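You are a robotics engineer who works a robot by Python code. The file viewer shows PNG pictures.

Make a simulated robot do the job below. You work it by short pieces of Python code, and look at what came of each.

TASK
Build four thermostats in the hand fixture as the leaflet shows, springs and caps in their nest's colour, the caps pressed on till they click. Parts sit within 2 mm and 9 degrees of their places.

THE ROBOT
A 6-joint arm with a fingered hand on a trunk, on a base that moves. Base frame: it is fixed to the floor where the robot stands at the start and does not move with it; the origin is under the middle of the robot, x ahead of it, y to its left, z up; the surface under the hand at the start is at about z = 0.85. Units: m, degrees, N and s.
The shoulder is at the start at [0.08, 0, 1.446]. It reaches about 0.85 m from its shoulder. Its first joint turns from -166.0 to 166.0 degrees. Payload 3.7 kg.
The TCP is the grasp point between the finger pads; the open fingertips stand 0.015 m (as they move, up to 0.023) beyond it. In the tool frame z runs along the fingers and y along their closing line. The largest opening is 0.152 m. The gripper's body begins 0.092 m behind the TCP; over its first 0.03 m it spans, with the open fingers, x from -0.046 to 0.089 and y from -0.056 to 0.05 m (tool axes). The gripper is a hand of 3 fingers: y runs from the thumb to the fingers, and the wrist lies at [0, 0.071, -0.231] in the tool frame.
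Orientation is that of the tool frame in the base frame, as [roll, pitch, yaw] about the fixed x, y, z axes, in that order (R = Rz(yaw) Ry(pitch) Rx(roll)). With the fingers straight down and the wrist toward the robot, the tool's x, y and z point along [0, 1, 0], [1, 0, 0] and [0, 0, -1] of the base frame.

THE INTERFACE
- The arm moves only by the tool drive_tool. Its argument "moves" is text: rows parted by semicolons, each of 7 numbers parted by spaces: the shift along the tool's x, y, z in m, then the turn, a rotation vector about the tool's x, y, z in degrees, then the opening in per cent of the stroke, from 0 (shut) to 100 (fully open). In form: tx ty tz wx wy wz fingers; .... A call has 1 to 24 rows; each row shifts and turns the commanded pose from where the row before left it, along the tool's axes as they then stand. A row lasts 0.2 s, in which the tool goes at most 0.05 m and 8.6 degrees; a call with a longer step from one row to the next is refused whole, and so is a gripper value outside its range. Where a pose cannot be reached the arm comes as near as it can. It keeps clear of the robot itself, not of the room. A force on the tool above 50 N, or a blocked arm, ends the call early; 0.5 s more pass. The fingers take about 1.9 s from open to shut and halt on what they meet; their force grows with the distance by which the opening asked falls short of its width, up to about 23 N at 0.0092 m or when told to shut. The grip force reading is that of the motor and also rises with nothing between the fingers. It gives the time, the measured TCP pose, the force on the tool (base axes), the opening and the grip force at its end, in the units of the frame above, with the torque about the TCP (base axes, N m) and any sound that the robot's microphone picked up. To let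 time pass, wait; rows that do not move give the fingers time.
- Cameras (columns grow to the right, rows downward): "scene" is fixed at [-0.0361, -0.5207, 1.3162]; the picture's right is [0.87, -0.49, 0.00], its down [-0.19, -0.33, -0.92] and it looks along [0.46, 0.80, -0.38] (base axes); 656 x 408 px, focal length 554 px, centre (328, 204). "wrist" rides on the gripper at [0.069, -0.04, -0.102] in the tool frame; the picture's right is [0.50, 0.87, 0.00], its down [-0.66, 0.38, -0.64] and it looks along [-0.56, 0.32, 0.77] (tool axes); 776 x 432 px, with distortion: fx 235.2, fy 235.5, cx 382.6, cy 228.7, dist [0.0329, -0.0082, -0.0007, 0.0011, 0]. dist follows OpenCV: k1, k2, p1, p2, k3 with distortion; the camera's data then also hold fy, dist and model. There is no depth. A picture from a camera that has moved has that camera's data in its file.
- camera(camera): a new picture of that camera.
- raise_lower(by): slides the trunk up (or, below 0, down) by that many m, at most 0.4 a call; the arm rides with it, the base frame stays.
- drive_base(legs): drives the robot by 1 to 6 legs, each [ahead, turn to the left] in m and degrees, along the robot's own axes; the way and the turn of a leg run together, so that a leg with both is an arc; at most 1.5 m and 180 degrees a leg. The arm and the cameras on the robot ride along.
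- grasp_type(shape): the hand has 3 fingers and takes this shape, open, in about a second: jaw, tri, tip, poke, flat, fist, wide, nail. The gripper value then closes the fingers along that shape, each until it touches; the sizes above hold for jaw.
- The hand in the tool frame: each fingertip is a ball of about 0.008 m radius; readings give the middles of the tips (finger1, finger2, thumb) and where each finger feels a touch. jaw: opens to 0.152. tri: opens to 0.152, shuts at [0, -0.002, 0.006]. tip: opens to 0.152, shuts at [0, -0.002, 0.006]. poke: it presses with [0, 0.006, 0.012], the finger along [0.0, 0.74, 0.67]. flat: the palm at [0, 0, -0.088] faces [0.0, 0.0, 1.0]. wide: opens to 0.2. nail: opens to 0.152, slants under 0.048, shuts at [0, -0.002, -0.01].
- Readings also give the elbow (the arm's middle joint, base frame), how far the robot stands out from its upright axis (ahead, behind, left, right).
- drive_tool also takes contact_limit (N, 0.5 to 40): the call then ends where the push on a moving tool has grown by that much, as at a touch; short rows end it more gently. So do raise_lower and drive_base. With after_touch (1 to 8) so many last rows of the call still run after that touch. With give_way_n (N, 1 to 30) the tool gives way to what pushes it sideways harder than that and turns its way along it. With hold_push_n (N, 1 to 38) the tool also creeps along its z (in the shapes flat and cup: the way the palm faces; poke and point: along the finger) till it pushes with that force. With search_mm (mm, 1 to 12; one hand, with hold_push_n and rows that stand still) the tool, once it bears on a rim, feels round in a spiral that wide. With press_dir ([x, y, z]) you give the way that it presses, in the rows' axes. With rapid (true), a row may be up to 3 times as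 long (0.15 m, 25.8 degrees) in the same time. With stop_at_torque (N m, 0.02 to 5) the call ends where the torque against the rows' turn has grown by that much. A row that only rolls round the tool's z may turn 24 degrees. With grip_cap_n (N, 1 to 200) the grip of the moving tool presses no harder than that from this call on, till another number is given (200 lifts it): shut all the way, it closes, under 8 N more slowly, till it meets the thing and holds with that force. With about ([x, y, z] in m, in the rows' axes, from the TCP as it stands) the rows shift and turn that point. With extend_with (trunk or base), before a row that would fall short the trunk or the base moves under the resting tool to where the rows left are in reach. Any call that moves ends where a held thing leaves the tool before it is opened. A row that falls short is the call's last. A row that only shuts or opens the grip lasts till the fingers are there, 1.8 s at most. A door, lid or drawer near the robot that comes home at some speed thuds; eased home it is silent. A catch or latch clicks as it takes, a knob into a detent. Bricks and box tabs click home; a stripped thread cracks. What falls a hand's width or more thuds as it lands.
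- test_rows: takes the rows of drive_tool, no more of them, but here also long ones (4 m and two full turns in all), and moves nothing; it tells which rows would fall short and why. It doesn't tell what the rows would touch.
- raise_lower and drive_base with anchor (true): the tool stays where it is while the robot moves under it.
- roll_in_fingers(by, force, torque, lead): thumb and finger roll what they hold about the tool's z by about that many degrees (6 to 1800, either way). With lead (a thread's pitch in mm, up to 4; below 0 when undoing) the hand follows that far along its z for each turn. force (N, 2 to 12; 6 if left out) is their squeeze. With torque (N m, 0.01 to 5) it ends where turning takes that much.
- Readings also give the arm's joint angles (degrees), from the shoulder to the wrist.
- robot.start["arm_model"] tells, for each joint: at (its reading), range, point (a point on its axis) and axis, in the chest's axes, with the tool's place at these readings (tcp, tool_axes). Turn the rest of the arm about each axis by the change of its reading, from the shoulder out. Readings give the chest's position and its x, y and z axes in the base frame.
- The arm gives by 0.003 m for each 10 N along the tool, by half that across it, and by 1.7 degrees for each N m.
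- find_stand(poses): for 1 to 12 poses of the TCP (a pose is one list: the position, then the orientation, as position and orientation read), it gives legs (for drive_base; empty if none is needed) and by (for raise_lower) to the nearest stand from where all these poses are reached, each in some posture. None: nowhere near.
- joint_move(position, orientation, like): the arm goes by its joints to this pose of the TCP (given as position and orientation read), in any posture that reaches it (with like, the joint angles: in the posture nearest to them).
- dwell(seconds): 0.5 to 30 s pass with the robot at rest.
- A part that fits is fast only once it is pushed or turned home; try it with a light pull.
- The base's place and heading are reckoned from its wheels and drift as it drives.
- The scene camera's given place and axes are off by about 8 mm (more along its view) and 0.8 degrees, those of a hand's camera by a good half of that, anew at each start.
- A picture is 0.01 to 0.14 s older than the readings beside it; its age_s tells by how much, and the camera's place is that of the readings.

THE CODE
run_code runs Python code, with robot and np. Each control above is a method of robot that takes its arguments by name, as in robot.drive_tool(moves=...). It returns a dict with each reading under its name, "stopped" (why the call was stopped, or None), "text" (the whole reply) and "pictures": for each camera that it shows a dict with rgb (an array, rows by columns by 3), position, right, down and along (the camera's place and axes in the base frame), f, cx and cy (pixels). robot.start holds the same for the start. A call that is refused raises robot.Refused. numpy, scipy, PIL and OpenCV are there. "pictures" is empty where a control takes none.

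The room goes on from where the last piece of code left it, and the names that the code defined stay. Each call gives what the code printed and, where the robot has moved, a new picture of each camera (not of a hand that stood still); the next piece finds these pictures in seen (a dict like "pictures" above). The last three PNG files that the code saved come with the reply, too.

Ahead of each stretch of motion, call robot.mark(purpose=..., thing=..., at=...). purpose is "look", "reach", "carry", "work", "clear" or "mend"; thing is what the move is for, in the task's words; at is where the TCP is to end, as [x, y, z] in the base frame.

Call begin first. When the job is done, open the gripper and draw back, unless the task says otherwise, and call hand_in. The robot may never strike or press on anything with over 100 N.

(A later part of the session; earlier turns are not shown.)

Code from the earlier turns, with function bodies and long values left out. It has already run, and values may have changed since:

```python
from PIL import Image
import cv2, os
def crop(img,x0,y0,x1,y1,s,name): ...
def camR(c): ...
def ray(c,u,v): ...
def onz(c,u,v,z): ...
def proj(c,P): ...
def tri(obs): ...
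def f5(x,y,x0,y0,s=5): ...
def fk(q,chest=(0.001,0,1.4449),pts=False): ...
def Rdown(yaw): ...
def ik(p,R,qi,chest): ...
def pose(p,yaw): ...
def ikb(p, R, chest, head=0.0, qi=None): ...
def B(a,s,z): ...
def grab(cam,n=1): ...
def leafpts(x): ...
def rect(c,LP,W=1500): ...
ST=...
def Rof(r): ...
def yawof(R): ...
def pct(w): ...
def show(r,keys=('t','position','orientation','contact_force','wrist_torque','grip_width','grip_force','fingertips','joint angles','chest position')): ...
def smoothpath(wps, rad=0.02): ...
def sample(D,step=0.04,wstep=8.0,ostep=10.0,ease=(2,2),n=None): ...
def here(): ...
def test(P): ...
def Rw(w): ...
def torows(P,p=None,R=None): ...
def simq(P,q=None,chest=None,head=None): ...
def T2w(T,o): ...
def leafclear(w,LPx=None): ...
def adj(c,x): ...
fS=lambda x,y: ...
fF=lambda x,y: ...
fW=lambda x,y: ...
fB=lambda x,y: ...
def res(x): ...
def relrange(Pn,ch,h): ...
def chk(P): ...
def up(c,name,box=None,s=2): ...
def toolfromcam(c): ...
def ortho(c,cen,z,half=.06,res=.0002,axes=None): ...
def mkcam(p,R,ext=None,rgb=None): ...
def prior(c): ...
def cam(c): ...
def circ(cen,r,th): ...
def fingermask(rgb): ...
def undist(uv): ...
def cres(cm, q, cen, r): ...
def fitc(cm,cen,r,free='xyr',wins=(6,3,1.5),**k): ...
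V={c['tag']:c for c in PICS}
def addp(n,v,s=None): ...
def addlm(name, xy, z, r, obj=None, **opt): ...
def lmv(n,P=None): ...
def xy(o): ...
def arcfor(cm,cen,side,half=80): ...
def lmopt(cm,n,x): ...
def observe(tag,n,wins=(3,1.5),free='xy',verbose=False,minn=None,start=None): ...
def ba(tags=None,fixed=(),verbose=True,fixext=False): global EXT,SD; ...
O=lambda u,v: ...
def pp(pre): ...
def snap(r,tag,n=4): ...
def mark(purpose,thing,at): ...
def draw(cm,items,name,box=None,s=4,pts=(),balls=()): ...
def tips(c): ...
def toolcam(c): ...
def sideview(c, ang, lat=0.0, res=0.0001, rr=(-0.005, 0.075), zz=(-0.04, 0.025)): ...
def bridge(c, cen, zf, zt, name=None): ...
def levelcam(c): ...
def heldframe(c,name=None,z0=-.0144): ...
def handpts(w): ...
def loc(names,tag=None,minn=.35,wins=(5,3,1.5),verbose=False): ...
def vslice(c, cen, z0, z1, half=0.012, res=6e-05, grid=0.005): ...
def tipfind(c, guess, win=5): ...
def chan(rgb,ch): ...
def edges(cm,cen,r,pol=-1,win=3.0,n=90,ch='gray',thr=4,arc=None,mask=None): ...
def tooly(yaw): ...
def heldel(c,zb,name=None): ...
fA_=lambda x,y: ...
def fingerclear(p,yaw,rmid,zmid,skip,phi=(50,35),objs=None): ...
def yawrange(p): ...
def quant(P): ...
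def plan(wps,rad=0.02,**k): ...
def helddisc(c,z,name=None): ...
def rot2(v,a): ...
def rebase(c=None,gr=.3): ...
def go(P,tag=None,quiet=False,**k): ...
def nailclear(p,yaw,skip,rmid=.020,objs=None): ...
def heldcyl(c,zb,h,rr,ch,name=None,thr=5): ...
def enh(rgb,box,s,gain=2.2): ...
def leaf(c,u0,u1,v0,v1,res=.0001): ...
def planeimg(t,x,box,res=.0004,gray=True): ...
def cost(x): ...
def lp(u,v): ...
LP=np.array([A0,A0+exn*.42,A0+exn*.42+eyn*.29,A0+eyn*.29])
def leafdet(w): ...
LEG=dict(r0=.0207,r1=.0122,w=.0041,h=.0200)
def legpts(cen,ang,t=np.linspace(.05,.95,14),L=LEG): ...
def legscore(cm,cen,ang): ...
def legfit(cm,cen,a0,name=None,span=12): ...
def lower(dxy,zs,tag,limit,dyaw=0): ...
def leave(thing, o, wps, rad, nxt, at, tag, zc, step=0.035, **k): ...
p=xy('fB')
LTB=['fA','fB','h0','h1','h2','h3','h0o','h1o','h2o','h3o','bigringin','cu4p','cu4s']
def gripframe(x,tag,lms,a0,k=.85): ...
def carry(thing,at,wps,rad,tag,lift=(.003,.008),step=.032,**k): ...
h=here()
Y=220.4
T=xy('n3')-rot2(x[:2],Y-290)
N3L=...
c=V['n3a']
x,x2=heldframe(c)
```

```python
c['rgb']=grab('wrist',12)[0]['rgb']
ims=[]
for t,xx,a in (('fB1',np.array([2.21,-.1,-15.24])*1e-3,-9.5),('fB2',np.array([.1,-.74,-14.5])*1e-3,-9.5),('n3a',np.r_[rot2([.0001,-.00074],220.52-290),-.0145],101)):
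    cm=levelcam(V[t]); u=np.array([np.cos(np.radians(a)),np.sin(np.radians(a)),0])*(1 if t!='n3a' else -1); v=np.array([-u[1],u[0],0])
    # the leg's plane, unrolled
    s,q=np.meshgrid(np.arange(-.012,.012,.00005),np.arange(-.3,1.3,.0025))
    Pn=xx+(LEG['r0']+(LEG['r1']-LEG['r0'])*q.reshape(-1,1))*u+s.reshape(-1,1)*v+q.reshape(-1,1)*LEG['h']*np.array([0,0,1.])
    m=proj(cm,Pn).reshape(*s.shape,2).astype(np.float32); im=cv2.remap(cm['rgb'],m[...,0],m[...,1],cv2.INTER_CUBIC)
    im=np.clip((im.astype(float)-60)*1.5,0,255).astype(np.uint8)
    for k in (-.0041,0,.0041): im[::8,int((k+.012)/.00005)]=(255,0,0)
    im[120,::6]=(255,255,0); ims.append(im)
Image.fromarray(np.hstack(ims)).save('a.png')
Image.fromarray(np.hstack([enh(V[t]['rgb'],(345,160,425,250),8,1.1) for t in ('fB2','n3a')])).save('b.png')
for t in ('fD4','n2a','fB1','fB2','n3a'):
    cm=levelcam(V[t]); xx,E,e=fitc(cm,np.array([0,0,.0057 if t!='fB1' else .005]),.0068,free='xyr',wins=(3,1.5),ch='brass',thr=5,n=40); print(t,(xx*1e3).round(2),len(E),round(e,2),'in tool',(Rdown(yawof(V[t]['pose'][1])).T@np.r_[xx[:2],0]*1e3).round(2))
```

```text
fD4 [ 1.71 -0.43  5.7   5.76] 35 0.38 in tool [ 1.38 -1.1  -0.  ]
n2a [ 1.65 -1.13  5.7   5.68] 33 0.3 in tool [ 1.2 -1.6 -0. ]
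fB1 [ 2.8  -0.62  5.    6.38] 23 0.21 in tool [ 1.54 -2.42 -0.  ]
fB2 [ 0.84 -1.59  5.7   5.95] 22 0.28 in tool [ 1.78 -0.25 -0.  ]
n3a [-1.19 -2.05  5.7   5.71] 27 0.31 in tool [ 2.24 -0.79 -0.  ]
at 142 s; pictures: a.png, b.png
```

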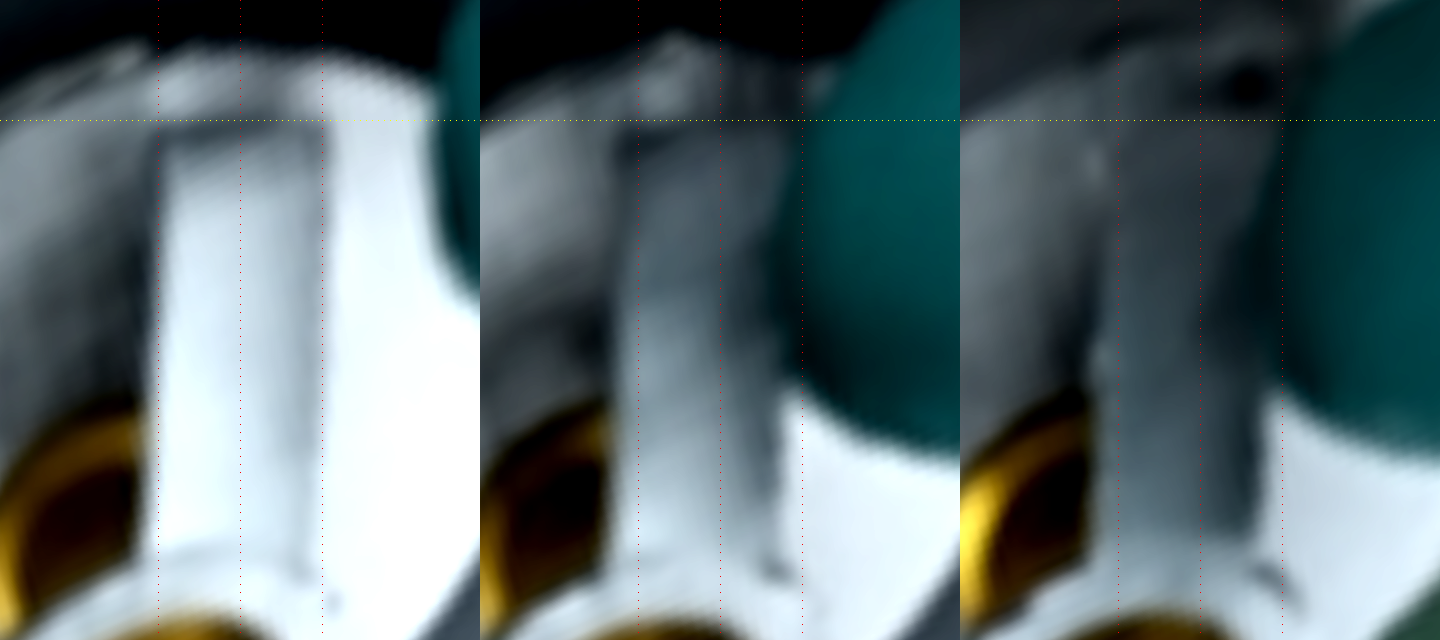

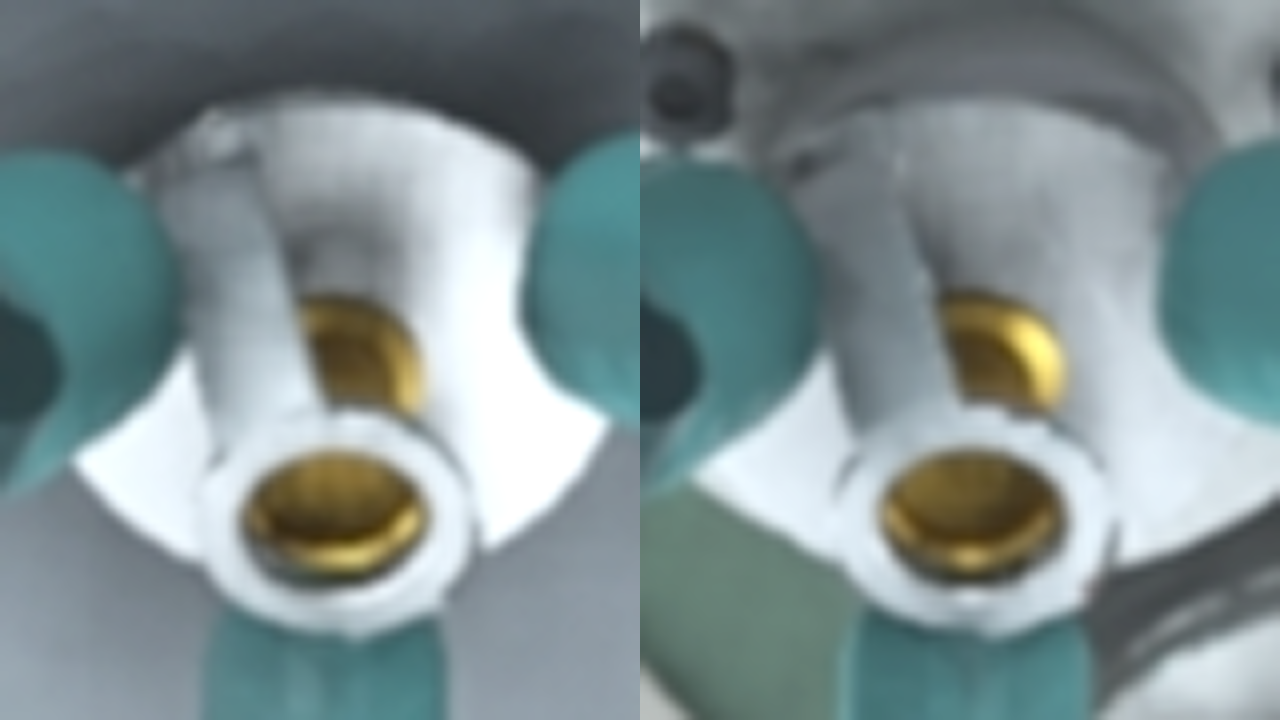

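```python
off=rot2([.0001,-.00074],222.5-290); e=xy('n3')-(c['pose'][0][:2]+off); print(e*1e3)
rebase()
r=lower(e*.9,(.921,.919,.9165,.9135,.911,.9095,.908),'n3b',4,dyaw=2)
loc(N3L); c=V['n3b']; x,x2=heldframe(c,'a.png'); print('frame-nest',((c['pose'][0][:2]+off-xy('n3'))*1e3).round(2),'flange z',c['pose'][0][2]-.0143)
```

```text
[-2.3714  1.8814]
rebase mm [ 2.39 -1.81 -1.17] deg [0.08 0.16 0.12]
t: 143.9
position: [0.3885, 0.2297, 0.9102]
orientation: [179.9, -0.1, -137.5]
contact_force: [-0.3, -0.7, 0.6]
wrist_torque: [-0.02, 0.03, 0.02]
grip_width: 0.0276
grip_force: 6.9
fingertips: [[0.0214, 0.0119, 0.0063], [-0.0212, 0.0119, 0.0067], [0.0001, -0.0217, 0.0065]]
touch: [[0.0198, 0.0117, 0.0163], [-0.021, 0.0105, 0.0165], [-0.0019, -0.0236, 0.0149]]
joint angles: [54.3, -6.6, 0.0, 125.9, -33.4, -95.0, -131.6]
stopped in row 7: the force on the tool changed by as much as was asked; the commanded pose now lies on the row's line, as far along as the tool got
n3b seen [('n1', 0.37), ('n2', 0.41), ('n3', 0.28), ('n4', 0.3), ('sc12', 0.21), ('sc20', 0.72), ('sc21', 0.33), ('sc22', 0.46), ('sc40', 0.16), ('ring4', 0.2)]
 pose [0.3893 0.2304 0.9101] 222.56 -cmd [ 0.8   0.67 -0.12] -read [ 0.8   0.67 -0.12] tilt [-0.11  0.02]
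n3b flange [ -0.23  -0.12 -15.3   23.48] 42 0.15 top [-0.19 -0.02  4.9  10.2 ] 14 0.09
frame-nest [-0.47  0.54] flange z 0.8957766704663307
at 144 s; pictures: scene, wrist, a.png
```

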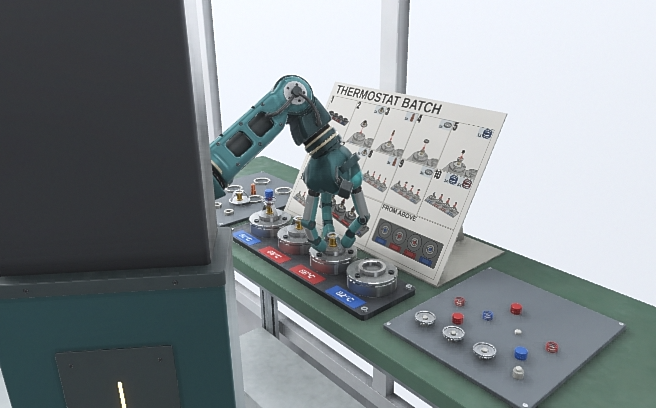

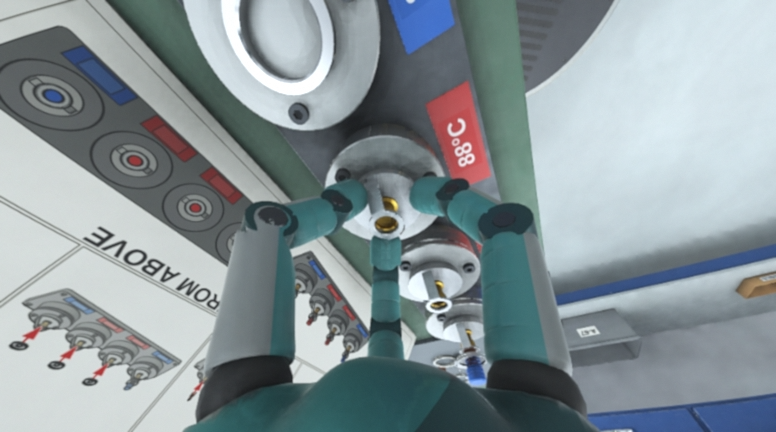

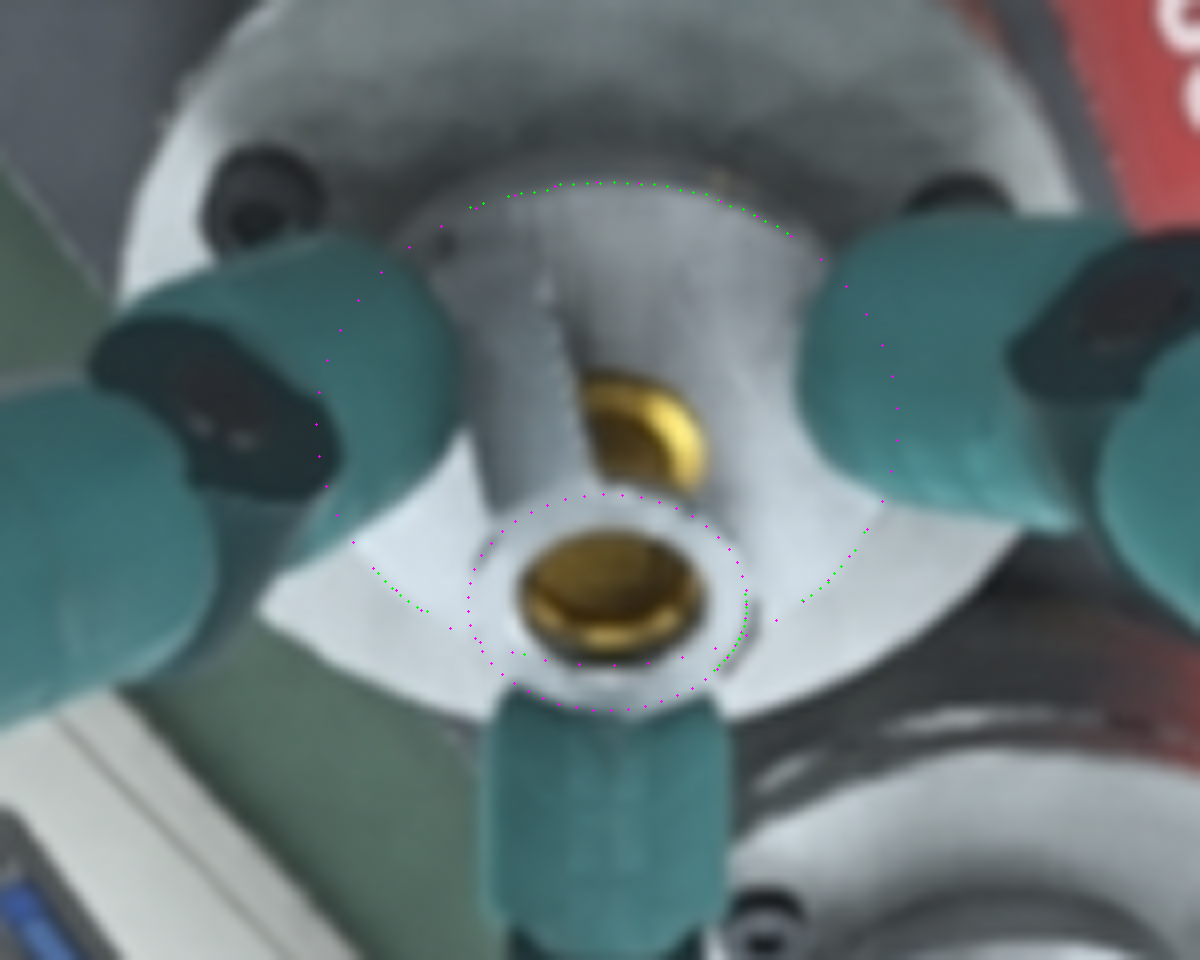

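```python
def leaf2(c,u0,u1,v0,v1,res=.0001):
    cm=cam(c); e1=(LP[1]-LP[0])/.42; e2=(LP[3]-LP[0])/.29; u,v=np.meshgrid(np.arange(u0,u1,res),np.arange(v1,v0,-res))
    Pn=LP[0]+u.reshape(-1,1)*e1+v.reshape(-1,1)*e2; m=proj(cm,Pn).reshape(*u.shape,2).astype(np.float32)
    return cv2.remap(cm['rgb'],m[...,0],m[...,1],cv2.INTER_CUBIC)
Image.fromarray(leaf2(V['n3a'],.24,.43,0,.1,.00013)).save('a.png')
# thumb profile: picture laid on the plane beside the thumb
ims=[]
for t in ('fB1','fB2'):
    cm=levelcam(V[t]); yaw=yawof(V[t]['pose'][1]); a=np.radians(yaw+90); u=np.array([np.cos(a),np.sin(a),0]); v=np.array([u[1],-u[0],0])
    rr,z=np.meshgrid(np.arange(.01,.085,.0001),np.arange(.045,-.03,-.0001))
    m=proj(cm,rr.reshape(-1,1)*u+v*.008+z.reshape(-1,1)*np.array([0,0,1.])).reshape(*rr.shape,2).astype(np.float32); im=cv2.remap(cm['rgb'],m[...,0],m[...,1],cv2.INTER_CUBIC)
    for k in range(0,750,100): im[::6,k]=(255,0,0); cv2.putText(im,str(10+k//10),(k+2,14),0,.5,(255,0,0),1)
    for k in range(50,750,100): im[k,::6]=(255,0,0); cv2.putText(im,str(45-k//10),(2,k-2),0,.5,(255,0,0),1)
    ims.append(im)
Image.fromarray(np.hstack(ims)).save('b.png')
s,_=grab('scene',12); Image.fromarray(enh(s['rgb'],(295,185,385,265),12,1.2)).save('c.png')
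for n in ('cu4','cu1','cu2','bigring','h1','h2','h3'):
    d=xy(n)-xy('fA'); print(n,xy(n).round(4),round(np.linalg.norm(d)*1e3,1),round(np.degrees(np.arctan2(d[1],d[0])),1))
```

```text
cu4 [0.4004 0.6128] 55.5 34.0
cu1 [0.2984 0.6971] 128.2 115.9
cu2 [0.3067 0.6588] 90.7 121.8
bigring [0.391  0.5829] 36.6 1.7
h1 [0.2948 0.6362] 80.8 137.6
h2 [0.3038 0.587 ] 50.9 174.1
h3 [0.3129 0.5379] 60.4 -133.4
at 144 s; pictures: a.png, b.png, c.png
```

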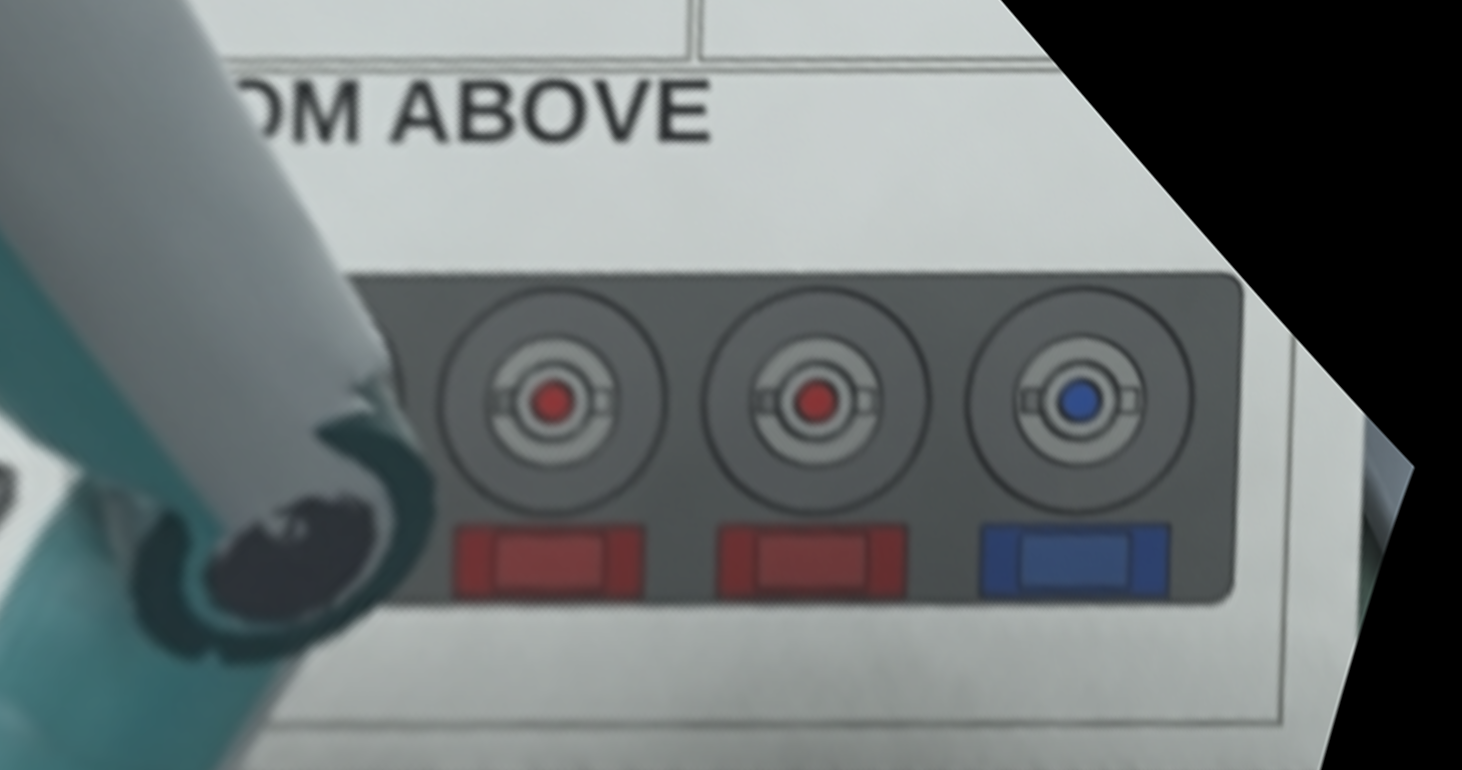

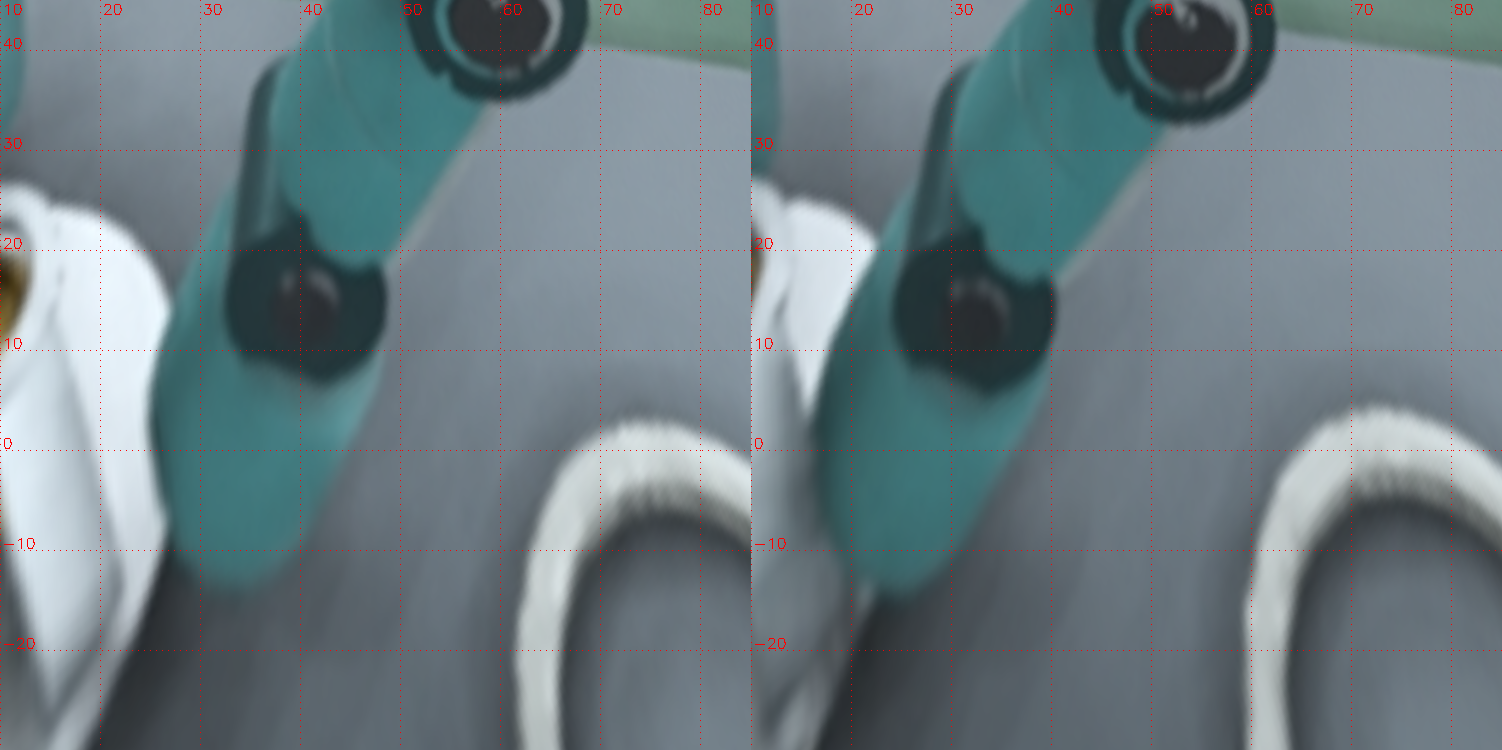

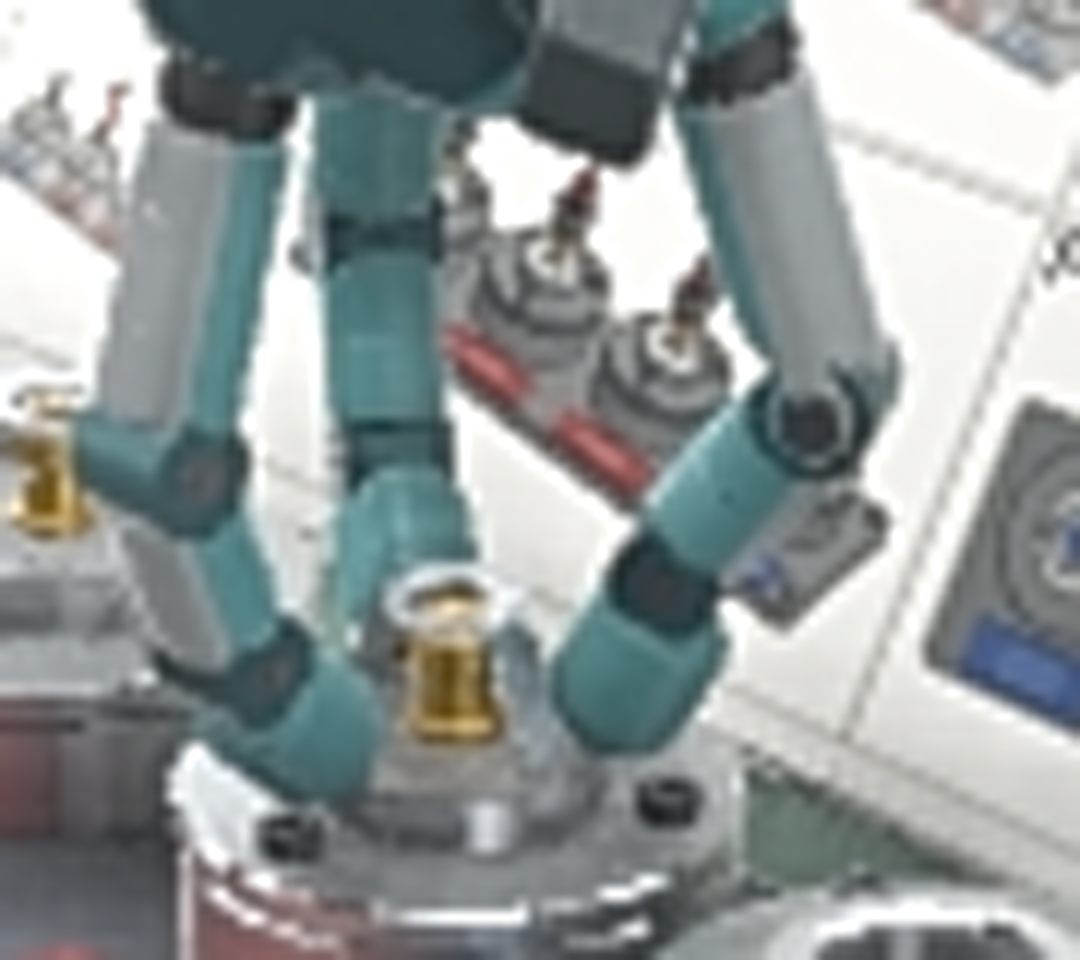

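```python
rebase(); h=here(); p=xy('fA'); Y=302
r=leave('frame',27.5,[[h[0],h[1],.955,h[3],27.5],[.372,.32,.972,244,27.5],[.357,.45,.974,272,27.5],[p[0]-.001,p[1],.94,Y,27.5],[p[0]-.001,p[1],.905,Y,27.5]],[.025,.03,.04,.022],'frame',np.r_[p,.882],'fA1',.95)
LTA=['fA','h0','h1','h2','h3','h0o','h1o','h2o','h3o','cu4p','cu4s','fs3','fs4','n1','sc10','sc11']
loc(LTA); c=V['fA1']; print(((xy('fA')-c['pose'][0][:2])*1e3).round(2),legfit(cam(c),np.r_[xy('fA'),.8677],4,'a.png')[:2])
```

```text
rebase mm [ 0.8   0.67 -0.12] deg [0.02 0.11 0.13]
rows 15 ik err 0.0 q min [   7.   -6.  101.  -34. -106. -156.] max [  54.   14.  136.  -17.  -78. -133.] leaf 0.048
t 144.7 [0.3885, 0.2296, 0.91] F [0.3, -0.6, 0.3] w 0.0406 0.0 stopped None
t: 148.1
position: [0.3537, 0.5822, 0.9047]
orientation: [-179.9, -0.4, -58.1]
contact_force: [-0.2, -0.8, -0.4]
wrist_torque: [-0.01, 0.02, 0.01]
grip_width: 0.0412
grip_force: 0.1
fingertips: [[0.0263, 0.015, 0.0053], [-0.0245, 0.0156, 0.0068], [0.0002, -0.0297, 0.0053]]
joint angles: [6.7, 12.7, 0.0, 101.2, -17.6, -77.9, -154.9]
fA1 seen [('fA', 0.21), ('h0', 0.33), ('h1', 0.23), ('h2', 0.22), ('h0o', 0.24), ('h1o', 0.21), ('h2o', 0.07), ('cu4p', 0.11), ('cu4s', 0.26), ('fs3', 0.28), ('fs4', 0.17), ('sc10', 0.27), ('sc11', 0.71)]
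 pose [0.3532 0.582  0.905 ] 301.87 -cmd [-0.2   0.27  0.01] -read [-0.47 -0.18  0.31] tilt [ 0.13 -0.16]
[ 1.24 -0.24] (np.float64(3.5), np.float64(2.63))
at 148 s; pictures: scene, wrist, a.png
```

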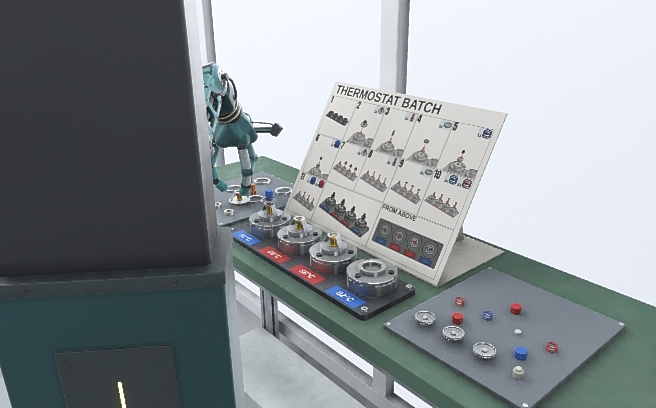

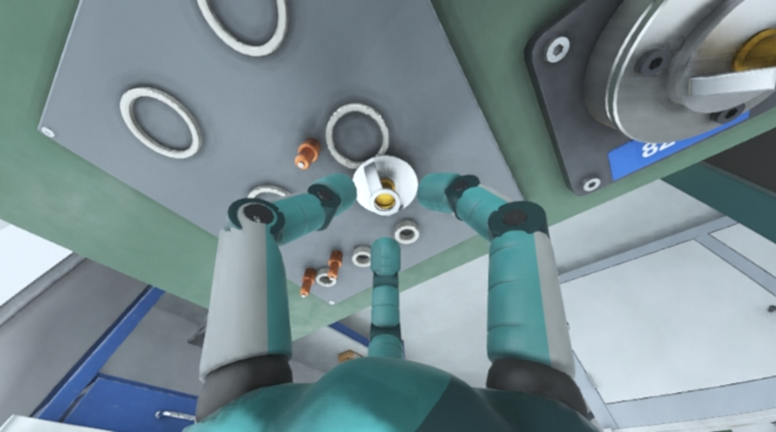

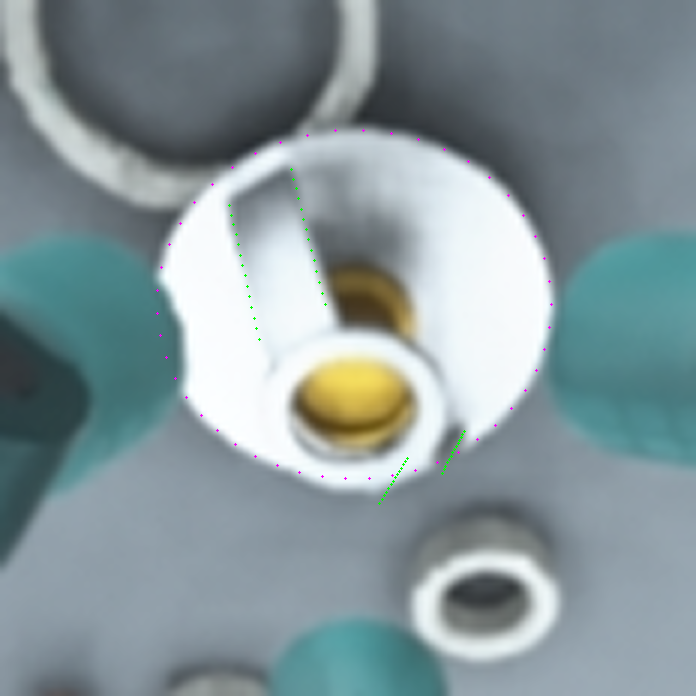

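```python
rebase(); h=here()
P=np.array([[h[0]+.0009,h[1]-.0002,z,y,27.5] for z,y in ((.902,304),(.897,306),(.892,306),(.887,306),(.884,306),(.8821,306))])
r=go(P,'fA2',contact_limit=3)
loc(LTA); c=V['fA2']; x,x2=heldframe(c); print(legfit(levelcam(c),x[:3],4,'a.png')[:2]); print('cu4',xy('cu4'))
```

```text
rebase mm [-0.2   0.27  0.01] deg [-0.16 -0.13 -0.13]
t: 149.5
position: [0.3547, 0.5832, 0.8824]
orientation: [180.0, -0.3, -54.1]
contact_force: [0.0, 1.2, -0.4]
wrist_torque: [0.02, 0.01, -0.01]
grip_width: 0.0412
grip_force: 0.0
fingertips: [[0.0263, 0.015, 0.0053], [-0.0245, 0.0156, 0.0068], [0.0002, -0.0297, 0.0053]]
joint angles: [7.5, 11.6, 0.0, 97.8, -15.0, -72.2, -158.1]
fA2 seen [('fA', 0.21), ('h0', 0.3), ('h1', 0.34), ('h2', 0.21), ('h3', 0.34), ('h0o', 0.35), ('h1o', 0.27), ('h2o', 0.08), ('h3o', 0.19), ('cu4p', 0.14), ('cu4s', 0.23), ('fs3', 0.2), ('fs4', 0.17), ('sc10', 0.23), ('sc11', 0.53)]
 pose [0.3545 0.5829 0.8828] 305.88 -cmd [0.37 1.07 0.74] -read [-0.2  -0.31  0.44] tilt [ 0.08 -0.08]
fA2 flange [  0.29  -1.15 -14.69  23.48] 80 0.2 top [ 0.41 -1.34  5.51 10.2 ] 20 0.26
(np.float64(3.0), np.float64(3.35))
cu4 [0.4005 0.6129]
at 150 s; pictures: scene, wrist, a.png
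```

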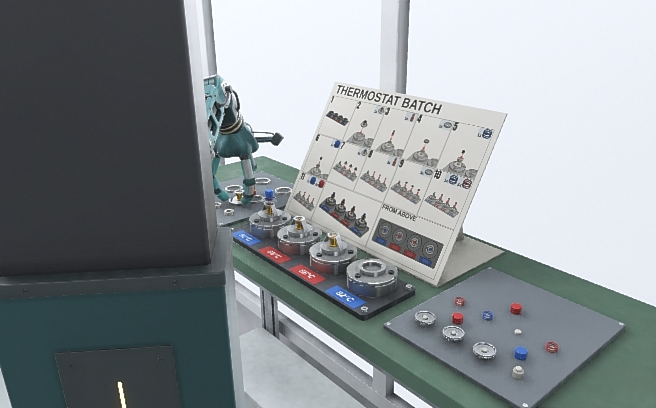

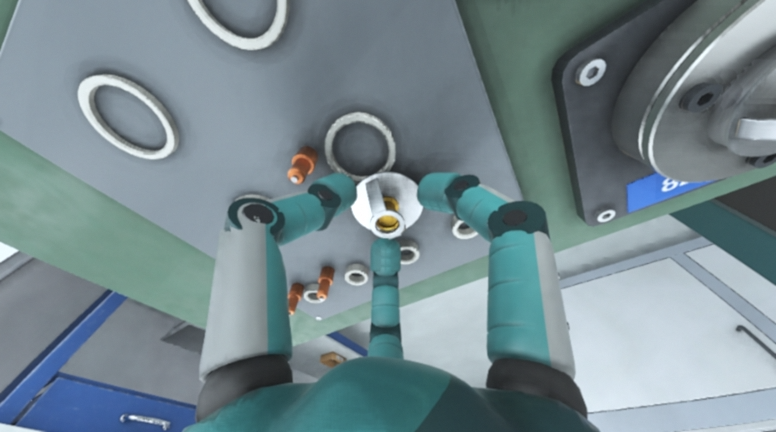

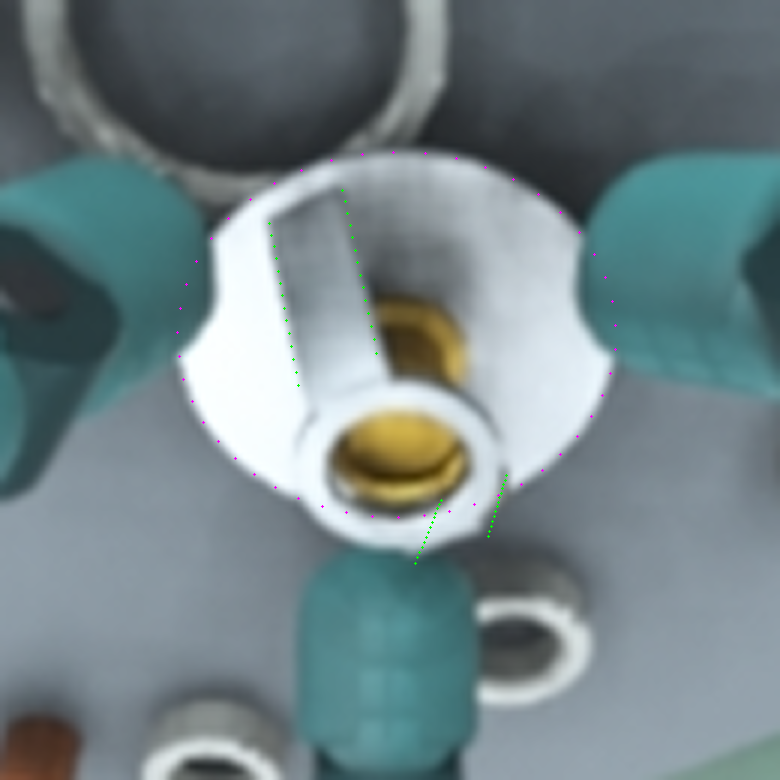

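```python
LTA.remove('fA')
x=x.copy(); x[2]-=.0002
x,a=gripframe(x,'fA3',LTA,3.5,k=.7)
```

```text
rebase mm [0.37 1.07 0.74] deg [-0.08 -0.08 -0.12]
t: 151.2
position: [0.3553, 0.5828, 0.8827]
orientation: [180.0, -0.3, -54.1]
contact_force: [-0.6, 0.8, 2.1]
mean force: [-0.02, 0.19, 2.21]
wrist_torque: [-0.04, 0.05, -0.01]
grip_width: 0.0288
grip_force: 7.0
fingertips: [[0.0211, 0.0125, 0.0073], [-0.0227, 0.011, 0.0066], [-0.0006, -0.0205, 0.0057]]
touch: [[0.0198, 0.0127, 0.0154], [-0.0207, 0.0107, 0.0162], [-0.0009, -0.0224, 0.0141]]
joint angles: [7.7, 11.6, 0.0, 97.7, -14.9, -72.0, -158.2]
fA3 seen [('h0', 0.36), ('h1', 0.24), ('h2', 0.28), ('h0o', 0.31), ('h1o', 0.26), ('h2o', 0.13), ('h3o', 0.14), ('cu4p', 0.08), ('cu4s', 0.22), ('fs3', 0.21), ('fs4', 0.15), ('sc10', 0.24), ('sc11', 0.39)]
 pose [0.3553 0.5822 0.8822] 305.91 -cmd [ 0.57  0.12 -0.1 ] -read [-0.02 -0.59 -0.52] tilt [ 0.13 -0.08]
fA3 flange [ -0.58  -0.41 -14.1   23.48] 52 0.2 top [-0.67 -0.84  6.1  10.2 ] 15 0.2
(np.float64(0.75), np.float64(2.11))
at 151 s; pictures: scene, wrist, a.png
```

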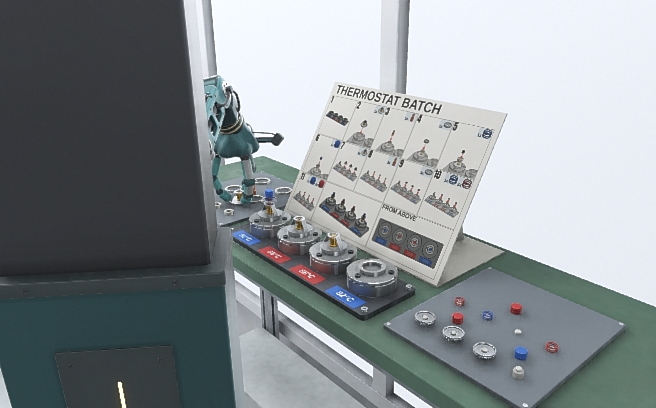

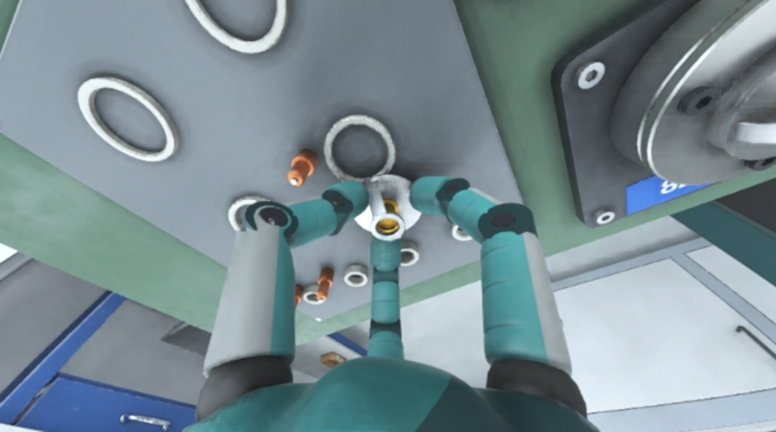

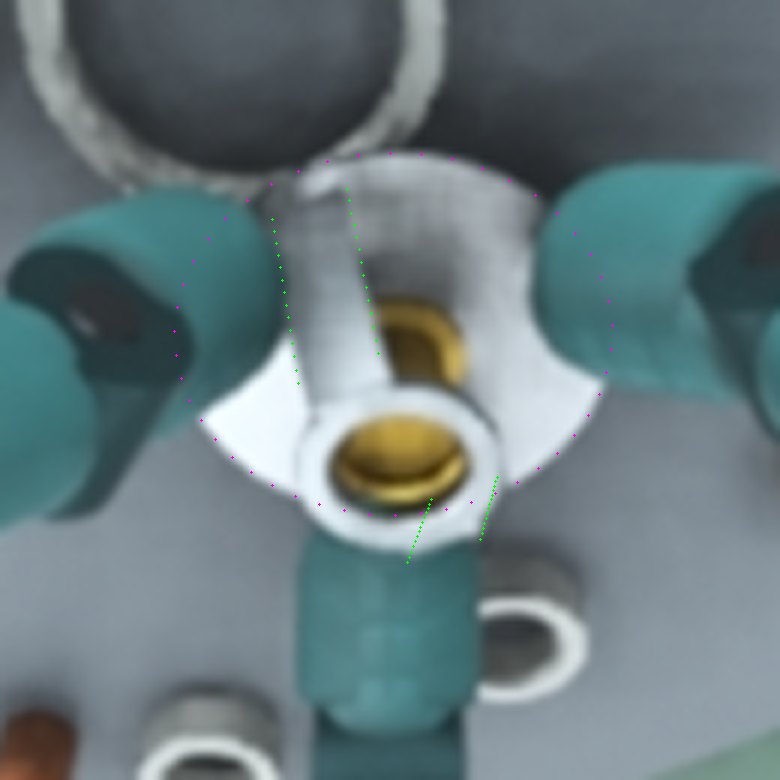

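```python
rebase(); h=here()
mark('carry','frame',np.r_[xy('n4'),.9105])
P=np.array([[h[0],h[1],h[2]+d,h[3],0] for d in (.003,.008,.013,.016)])
r=go(P,'fA4'); loc(LTA)
c=V['fA4']; x,x2=heldframe(c); print(legfit(levelcam(c),x[:3],2,'a.png')[:2])
```

```text
rebase mm [ 0.57  0.12 -0.1 ] deg [-0.08 -0.13 -0.06]
t: 152.4
position: [0.3565, 0.5804, 0.8967]
orientation: [-179.9, -0.3, -54.1]
contact_force: [-0.4, 0.6, -0.7]
wrist_torque: [0.02, 0.0, 0.0]
grip_width: 0.0288
grip_force: 7.8
fingertips: [[0.0211, 0.0125, 0.0073], [-0.0227, 0.011, 0.0066], [-0.0006, -0.0205, 0.0057]]
touch: [[0.0207, 0.0133, 0.0159], [-0.021, 0.0112, 0.0171], [-0.0013, -0.0218, 0.0137]]
joint angles: [7.9, 12.0, 0.0, 100.6, -14.5, -75.2, -159.3]
fA4 seen [('h0', 0.22), ('h1', 0.19), ('h2', 0.16), ('h0o', 0.22), ('h1o', 0.19), ('h2o', 0.14), ('cu4p', 0.13), ('cu4s', 0.2), ('fs3', 0.14), ('fs4', 0.13), ('n1', 0.23), ('sc10', 0.34), ('sc11', 0.3)]
 pose [0.3561 0.5812 0.8976] 305.91 -cmd [ 0.83 -1.02 -0.54] -read [-0.39  0.79  0.94] tilt [ 0.21 -0.06]
fA4 flange [ -0.73  -0.23 -14.38  23.47] 60 0.17 top [-0.67 -0.86  5.82 10.2 ] 15 0.16
(np.float64(0.25), np.float64(2.06))
at 152 s; pictures: scene, wrist, a.png
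```

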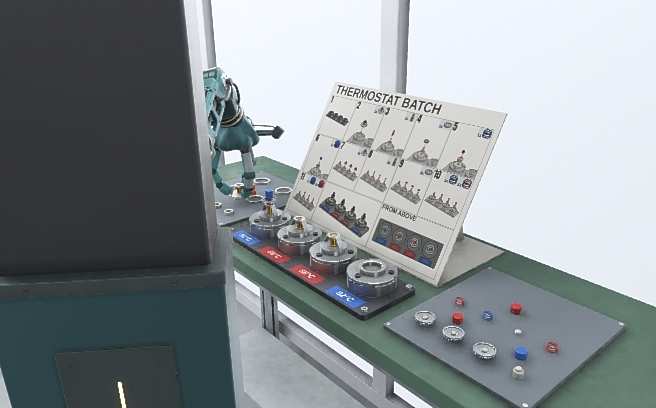

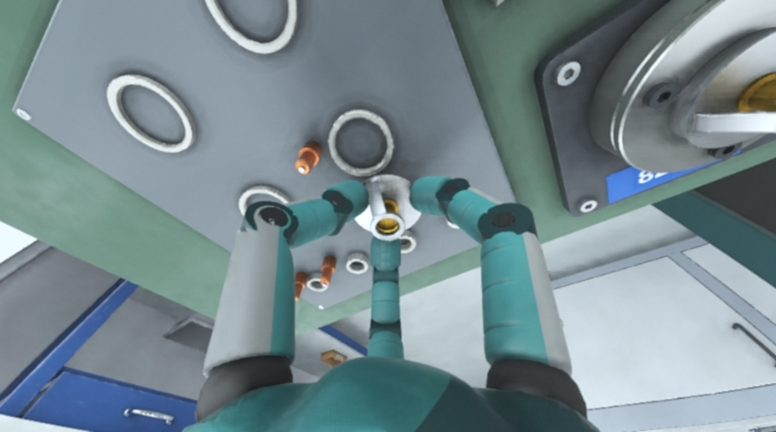

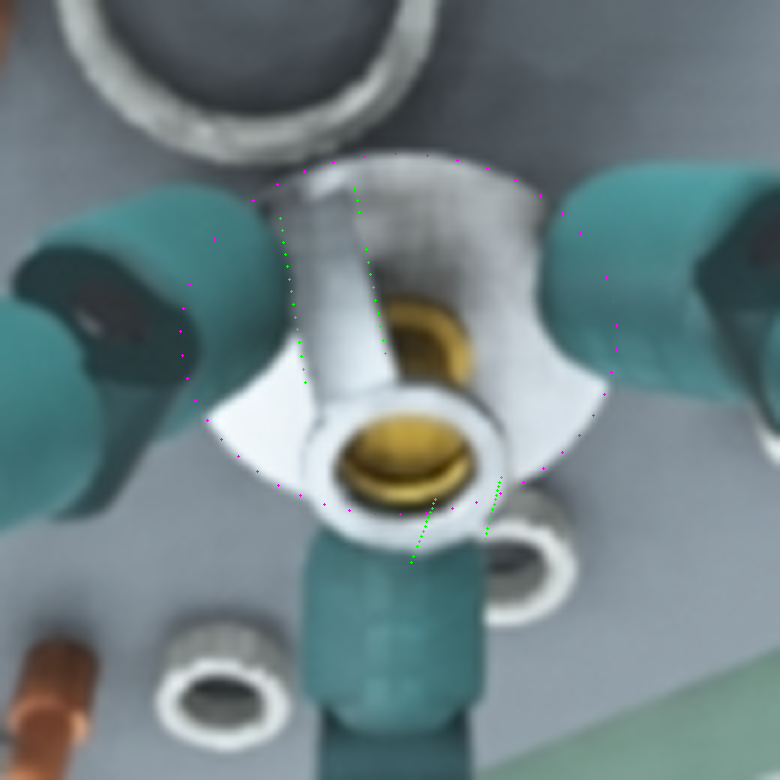

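```python
rebase(); h=here(); Y=224.9; offA=rot2([-.0007,-.0004],Y-305.9); T=xy('n4')-offA
N4L=['n2','n3','n4','sc20','sc21','sc22','sc30','sc31','sc32','sc40','sc41','sc42','fs1','fs2','tscr','tscr2','tscr3','tscr4','d1','d2','capR2t','sR1t']
P=plan([[h[0],h[1]-.006,.945,302,0],[.357,.50,.984,288,0],[.362,.385,.984,262,0],[.38,.28,.962,241,0],[T[0],T[1],.956,Y,0],[T[0],T[1],.9245,Y,0]],rad=[.03,.04,.04,.04,.022],step=.032)
print(P.round(3))
if chk(P):
    r=go(P,'n4b'); loc(N4L); c=V['n4b']; x,x2=heldframe(c); print(legfit(levelcam(c),np.r_[offA,-.0144],100.5,'a.png')[:2]); print('offA',offA*1e3,'frame-nest',((c['pose'][0][:2]+offA-xy('n4'))*1e3).round(2))
```

```text
rebase mm [ 0.83 -1.02 -0.54] deg [-0.06 -0.21 -0.04]
[[  0.356   0.58    0.908 305.095   0.   ]
 [  0.356   0.576   0.928 303.24    0.   ]
 [  0.356   0.559   0.952 298.999   0.   ]
 [  0.357   0.532   0.967 293.958   0.   ]
 [  0.357   0.503   0.978 288.337   0.   ]
 [  0.358   0.473   0.983 281.94    0.   ]
 [  0.359   0.443   0.984 275.07    0.   ]
 [  0.361   0.412   0.984 268.185   0.   ]
 [  0.364   0.382   0.982 261.584   0.   ]
 [  0.368   0.352   0.977 255.379   0.   ]
 [  0.373   0.322   0.971 249.462   0.   ]
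 [  0.378   0.293   0.965 243.921   0.   ]
 [  0.383   0.263   0.962 239.345   0.   ]
 [  0.389   0.233   0.96  235.725   0.   ]
 [  0.394   0.203   0.959 232.372   0.   ]
 [  0.4     0.173   0.958 229.02    0.   ]
 [  0.405   0.143   0.953 225.756   0.   ]
 [  0.407   0.136   0.935 224.901   0.   ]
 [  0.407   0.136   0.924 224.9     0.   ]]
rows 19 ik err 0.0 q min [   8.   -5.  102.  -30. -105. -159.] max [  77.   13.  137.  -15.  -77. -145.] leaf 0.046
t: 156.6
position: [0.4062, 0.1366, 0.9243]
orientation: [179.7, 0.0, -135.0]
contact_force: [-0.1, -0.4, 0.0]
wrist_torque: [0.01, 0.0, 0.04]
grip_width: 0.0288
grip_force: 7.7
fingertips: [[0.0211, 0.0125, 0.0073], [-0.0202, 0.0125, 0.0062], [-0.0006, -0.0205, 0.0057]]
touch: [[0.0207, 0.0127, 0.0162], [-0.0212, 0.0112, 0.0161], [-0.0012, -0.0232, 0.0147]]
joint angles: [76.5, -3.1, 0.0, 125.6, -21.0, -88.1, -152.0]
n4b seen [('n2', 0.32), ('n3', 0.24), ('n4', 0.31), ('sc22', 0.22), ('sc31', 0.26), ('sc41', 0.13), ('fs1', 0.12), ('fs2', 0.14), ('tscr3', 0.26), ('sR1t', 0.2)]
 pose [0.4064 0.1374 0.9241] 225.11 -cmd [-0.47  1.76 -0.4 ] -read [ 0.24  0.76 -0.2 ] tilt [-0.25  0.05]
n4b flange [ -0.35  -0.22 -13.44  23.48] 52 0.22 top [-1.01 -0.22  6.76 10.2 ] 15 0.24
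(np.float64(99.75), np.float64(1.65))
offA [-0.5046  0.6288] frame-nest [-0.53  1.88]
at 157 s; pictures: scene, wrist, a.png
```

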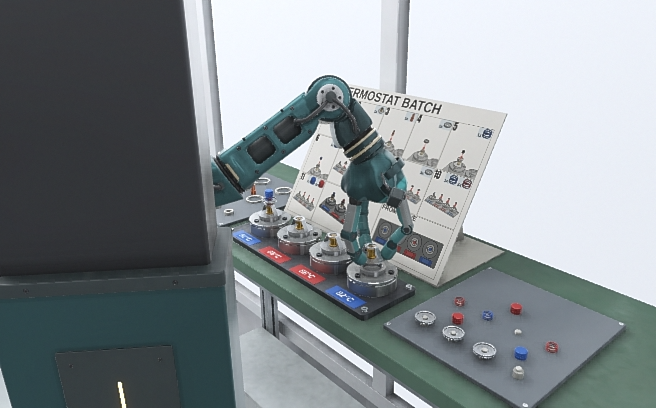

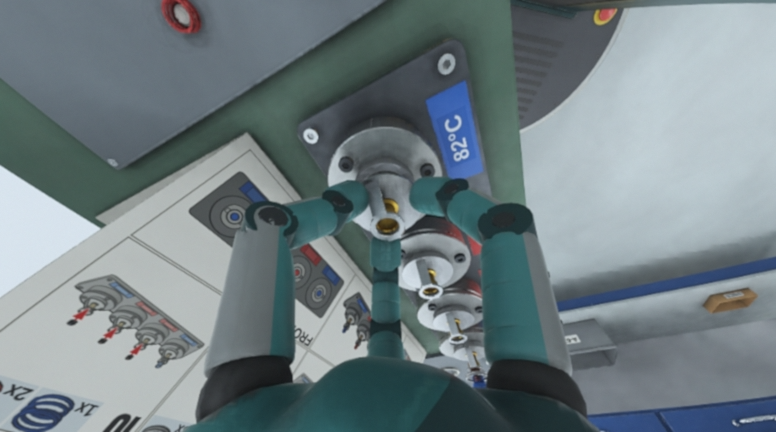

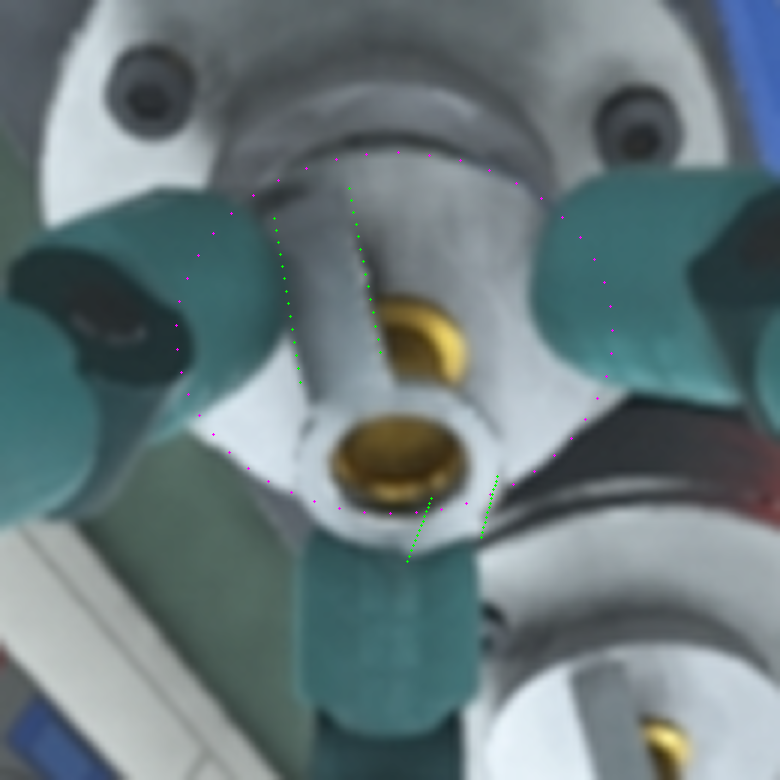

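```python
rebase()
r=lower((.0004,-.0014),(.922,.9195,.9165,.9135,.911,.9095,.908),'n4c',4)
loc(N4L); c=V['n4c']; x,x2=heldframe(c,'a.png'); print('frame-nest',((c['pose'][0][:2]+offA-xy('n4'))*1e3).round(2),'flange z',c['pose'][0][2]-.0143)
print('n3 bridge',legfit(cam(c),np.r_[xy('n3'),.896],100.5,'b.png')[:2],'n2',legfit(cam(V['n3b']),np.r_[xy('n2'),.896],100.5)[:2])
```

```text
rebase mm [-0.47  1.76 -0.4 ] deg [0.05 0.25 0.21]
t: 158.1
position: [0.407, 0.1336, 0.9151]
orientation: [179.8, 0.0, -135.0]
contact_force: [0.5, 0.9, -0.8]
wrist_torque: [0.0, 0.0, -0.01]
grip_width: 0.0293
grip_force: 7.5
fingertips: [[0.0211, 0.0125, 0.0073], [-0.0202, 0.0125, 0.0062], [-0.0006, -0.0205, 0.0057]]
touch: [[0.0202, 0.0126, 0.0161], [-0.0212, 0.0108, 0.0161], [-0.0009, -0.023, 0.0141]]
joint angles: [77.1, -3.5, 0.0, 124.1, -20.8, -86.1, -151.7]
stopped in row 5: the force on the tool changed by as much as was asked; the commanded pose now lies on the row's line, as far along as the tool got
n4c seen [('n2', 0.36), ('n3', 0.31), ('n4', 0.26), ('sc22', 0.24), ('sc30', 0.4), ('sc31', 0.28), ('sc42', 0.35), ('fs1', 0.1), ('fs2', 0.12), ('tscr3', 0.34), ('sR1t', 0.18)]
 pose [0.4069 0.1345 0.9159] 225.1 -cmd [-0.08  0.93  0.78] -read [-0.08  0.93  0.78] tilt [-0.21  0.09]
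n4c flange [ -0.04   1.18 -15.37  23.48] 43 0.16 top [-1.69 -0.14  4.83 10.2 ] 12 0.32
frame-nest [-0.08 -0.9 ] flange z 0.90158304347857
n3 bridge (np.float64(100.75), np.float64(2.22)) n2 (np.float64(99.75), np.float64(2.62))
at 158 s; pictures: scene, wrist, a.png, b.png
```

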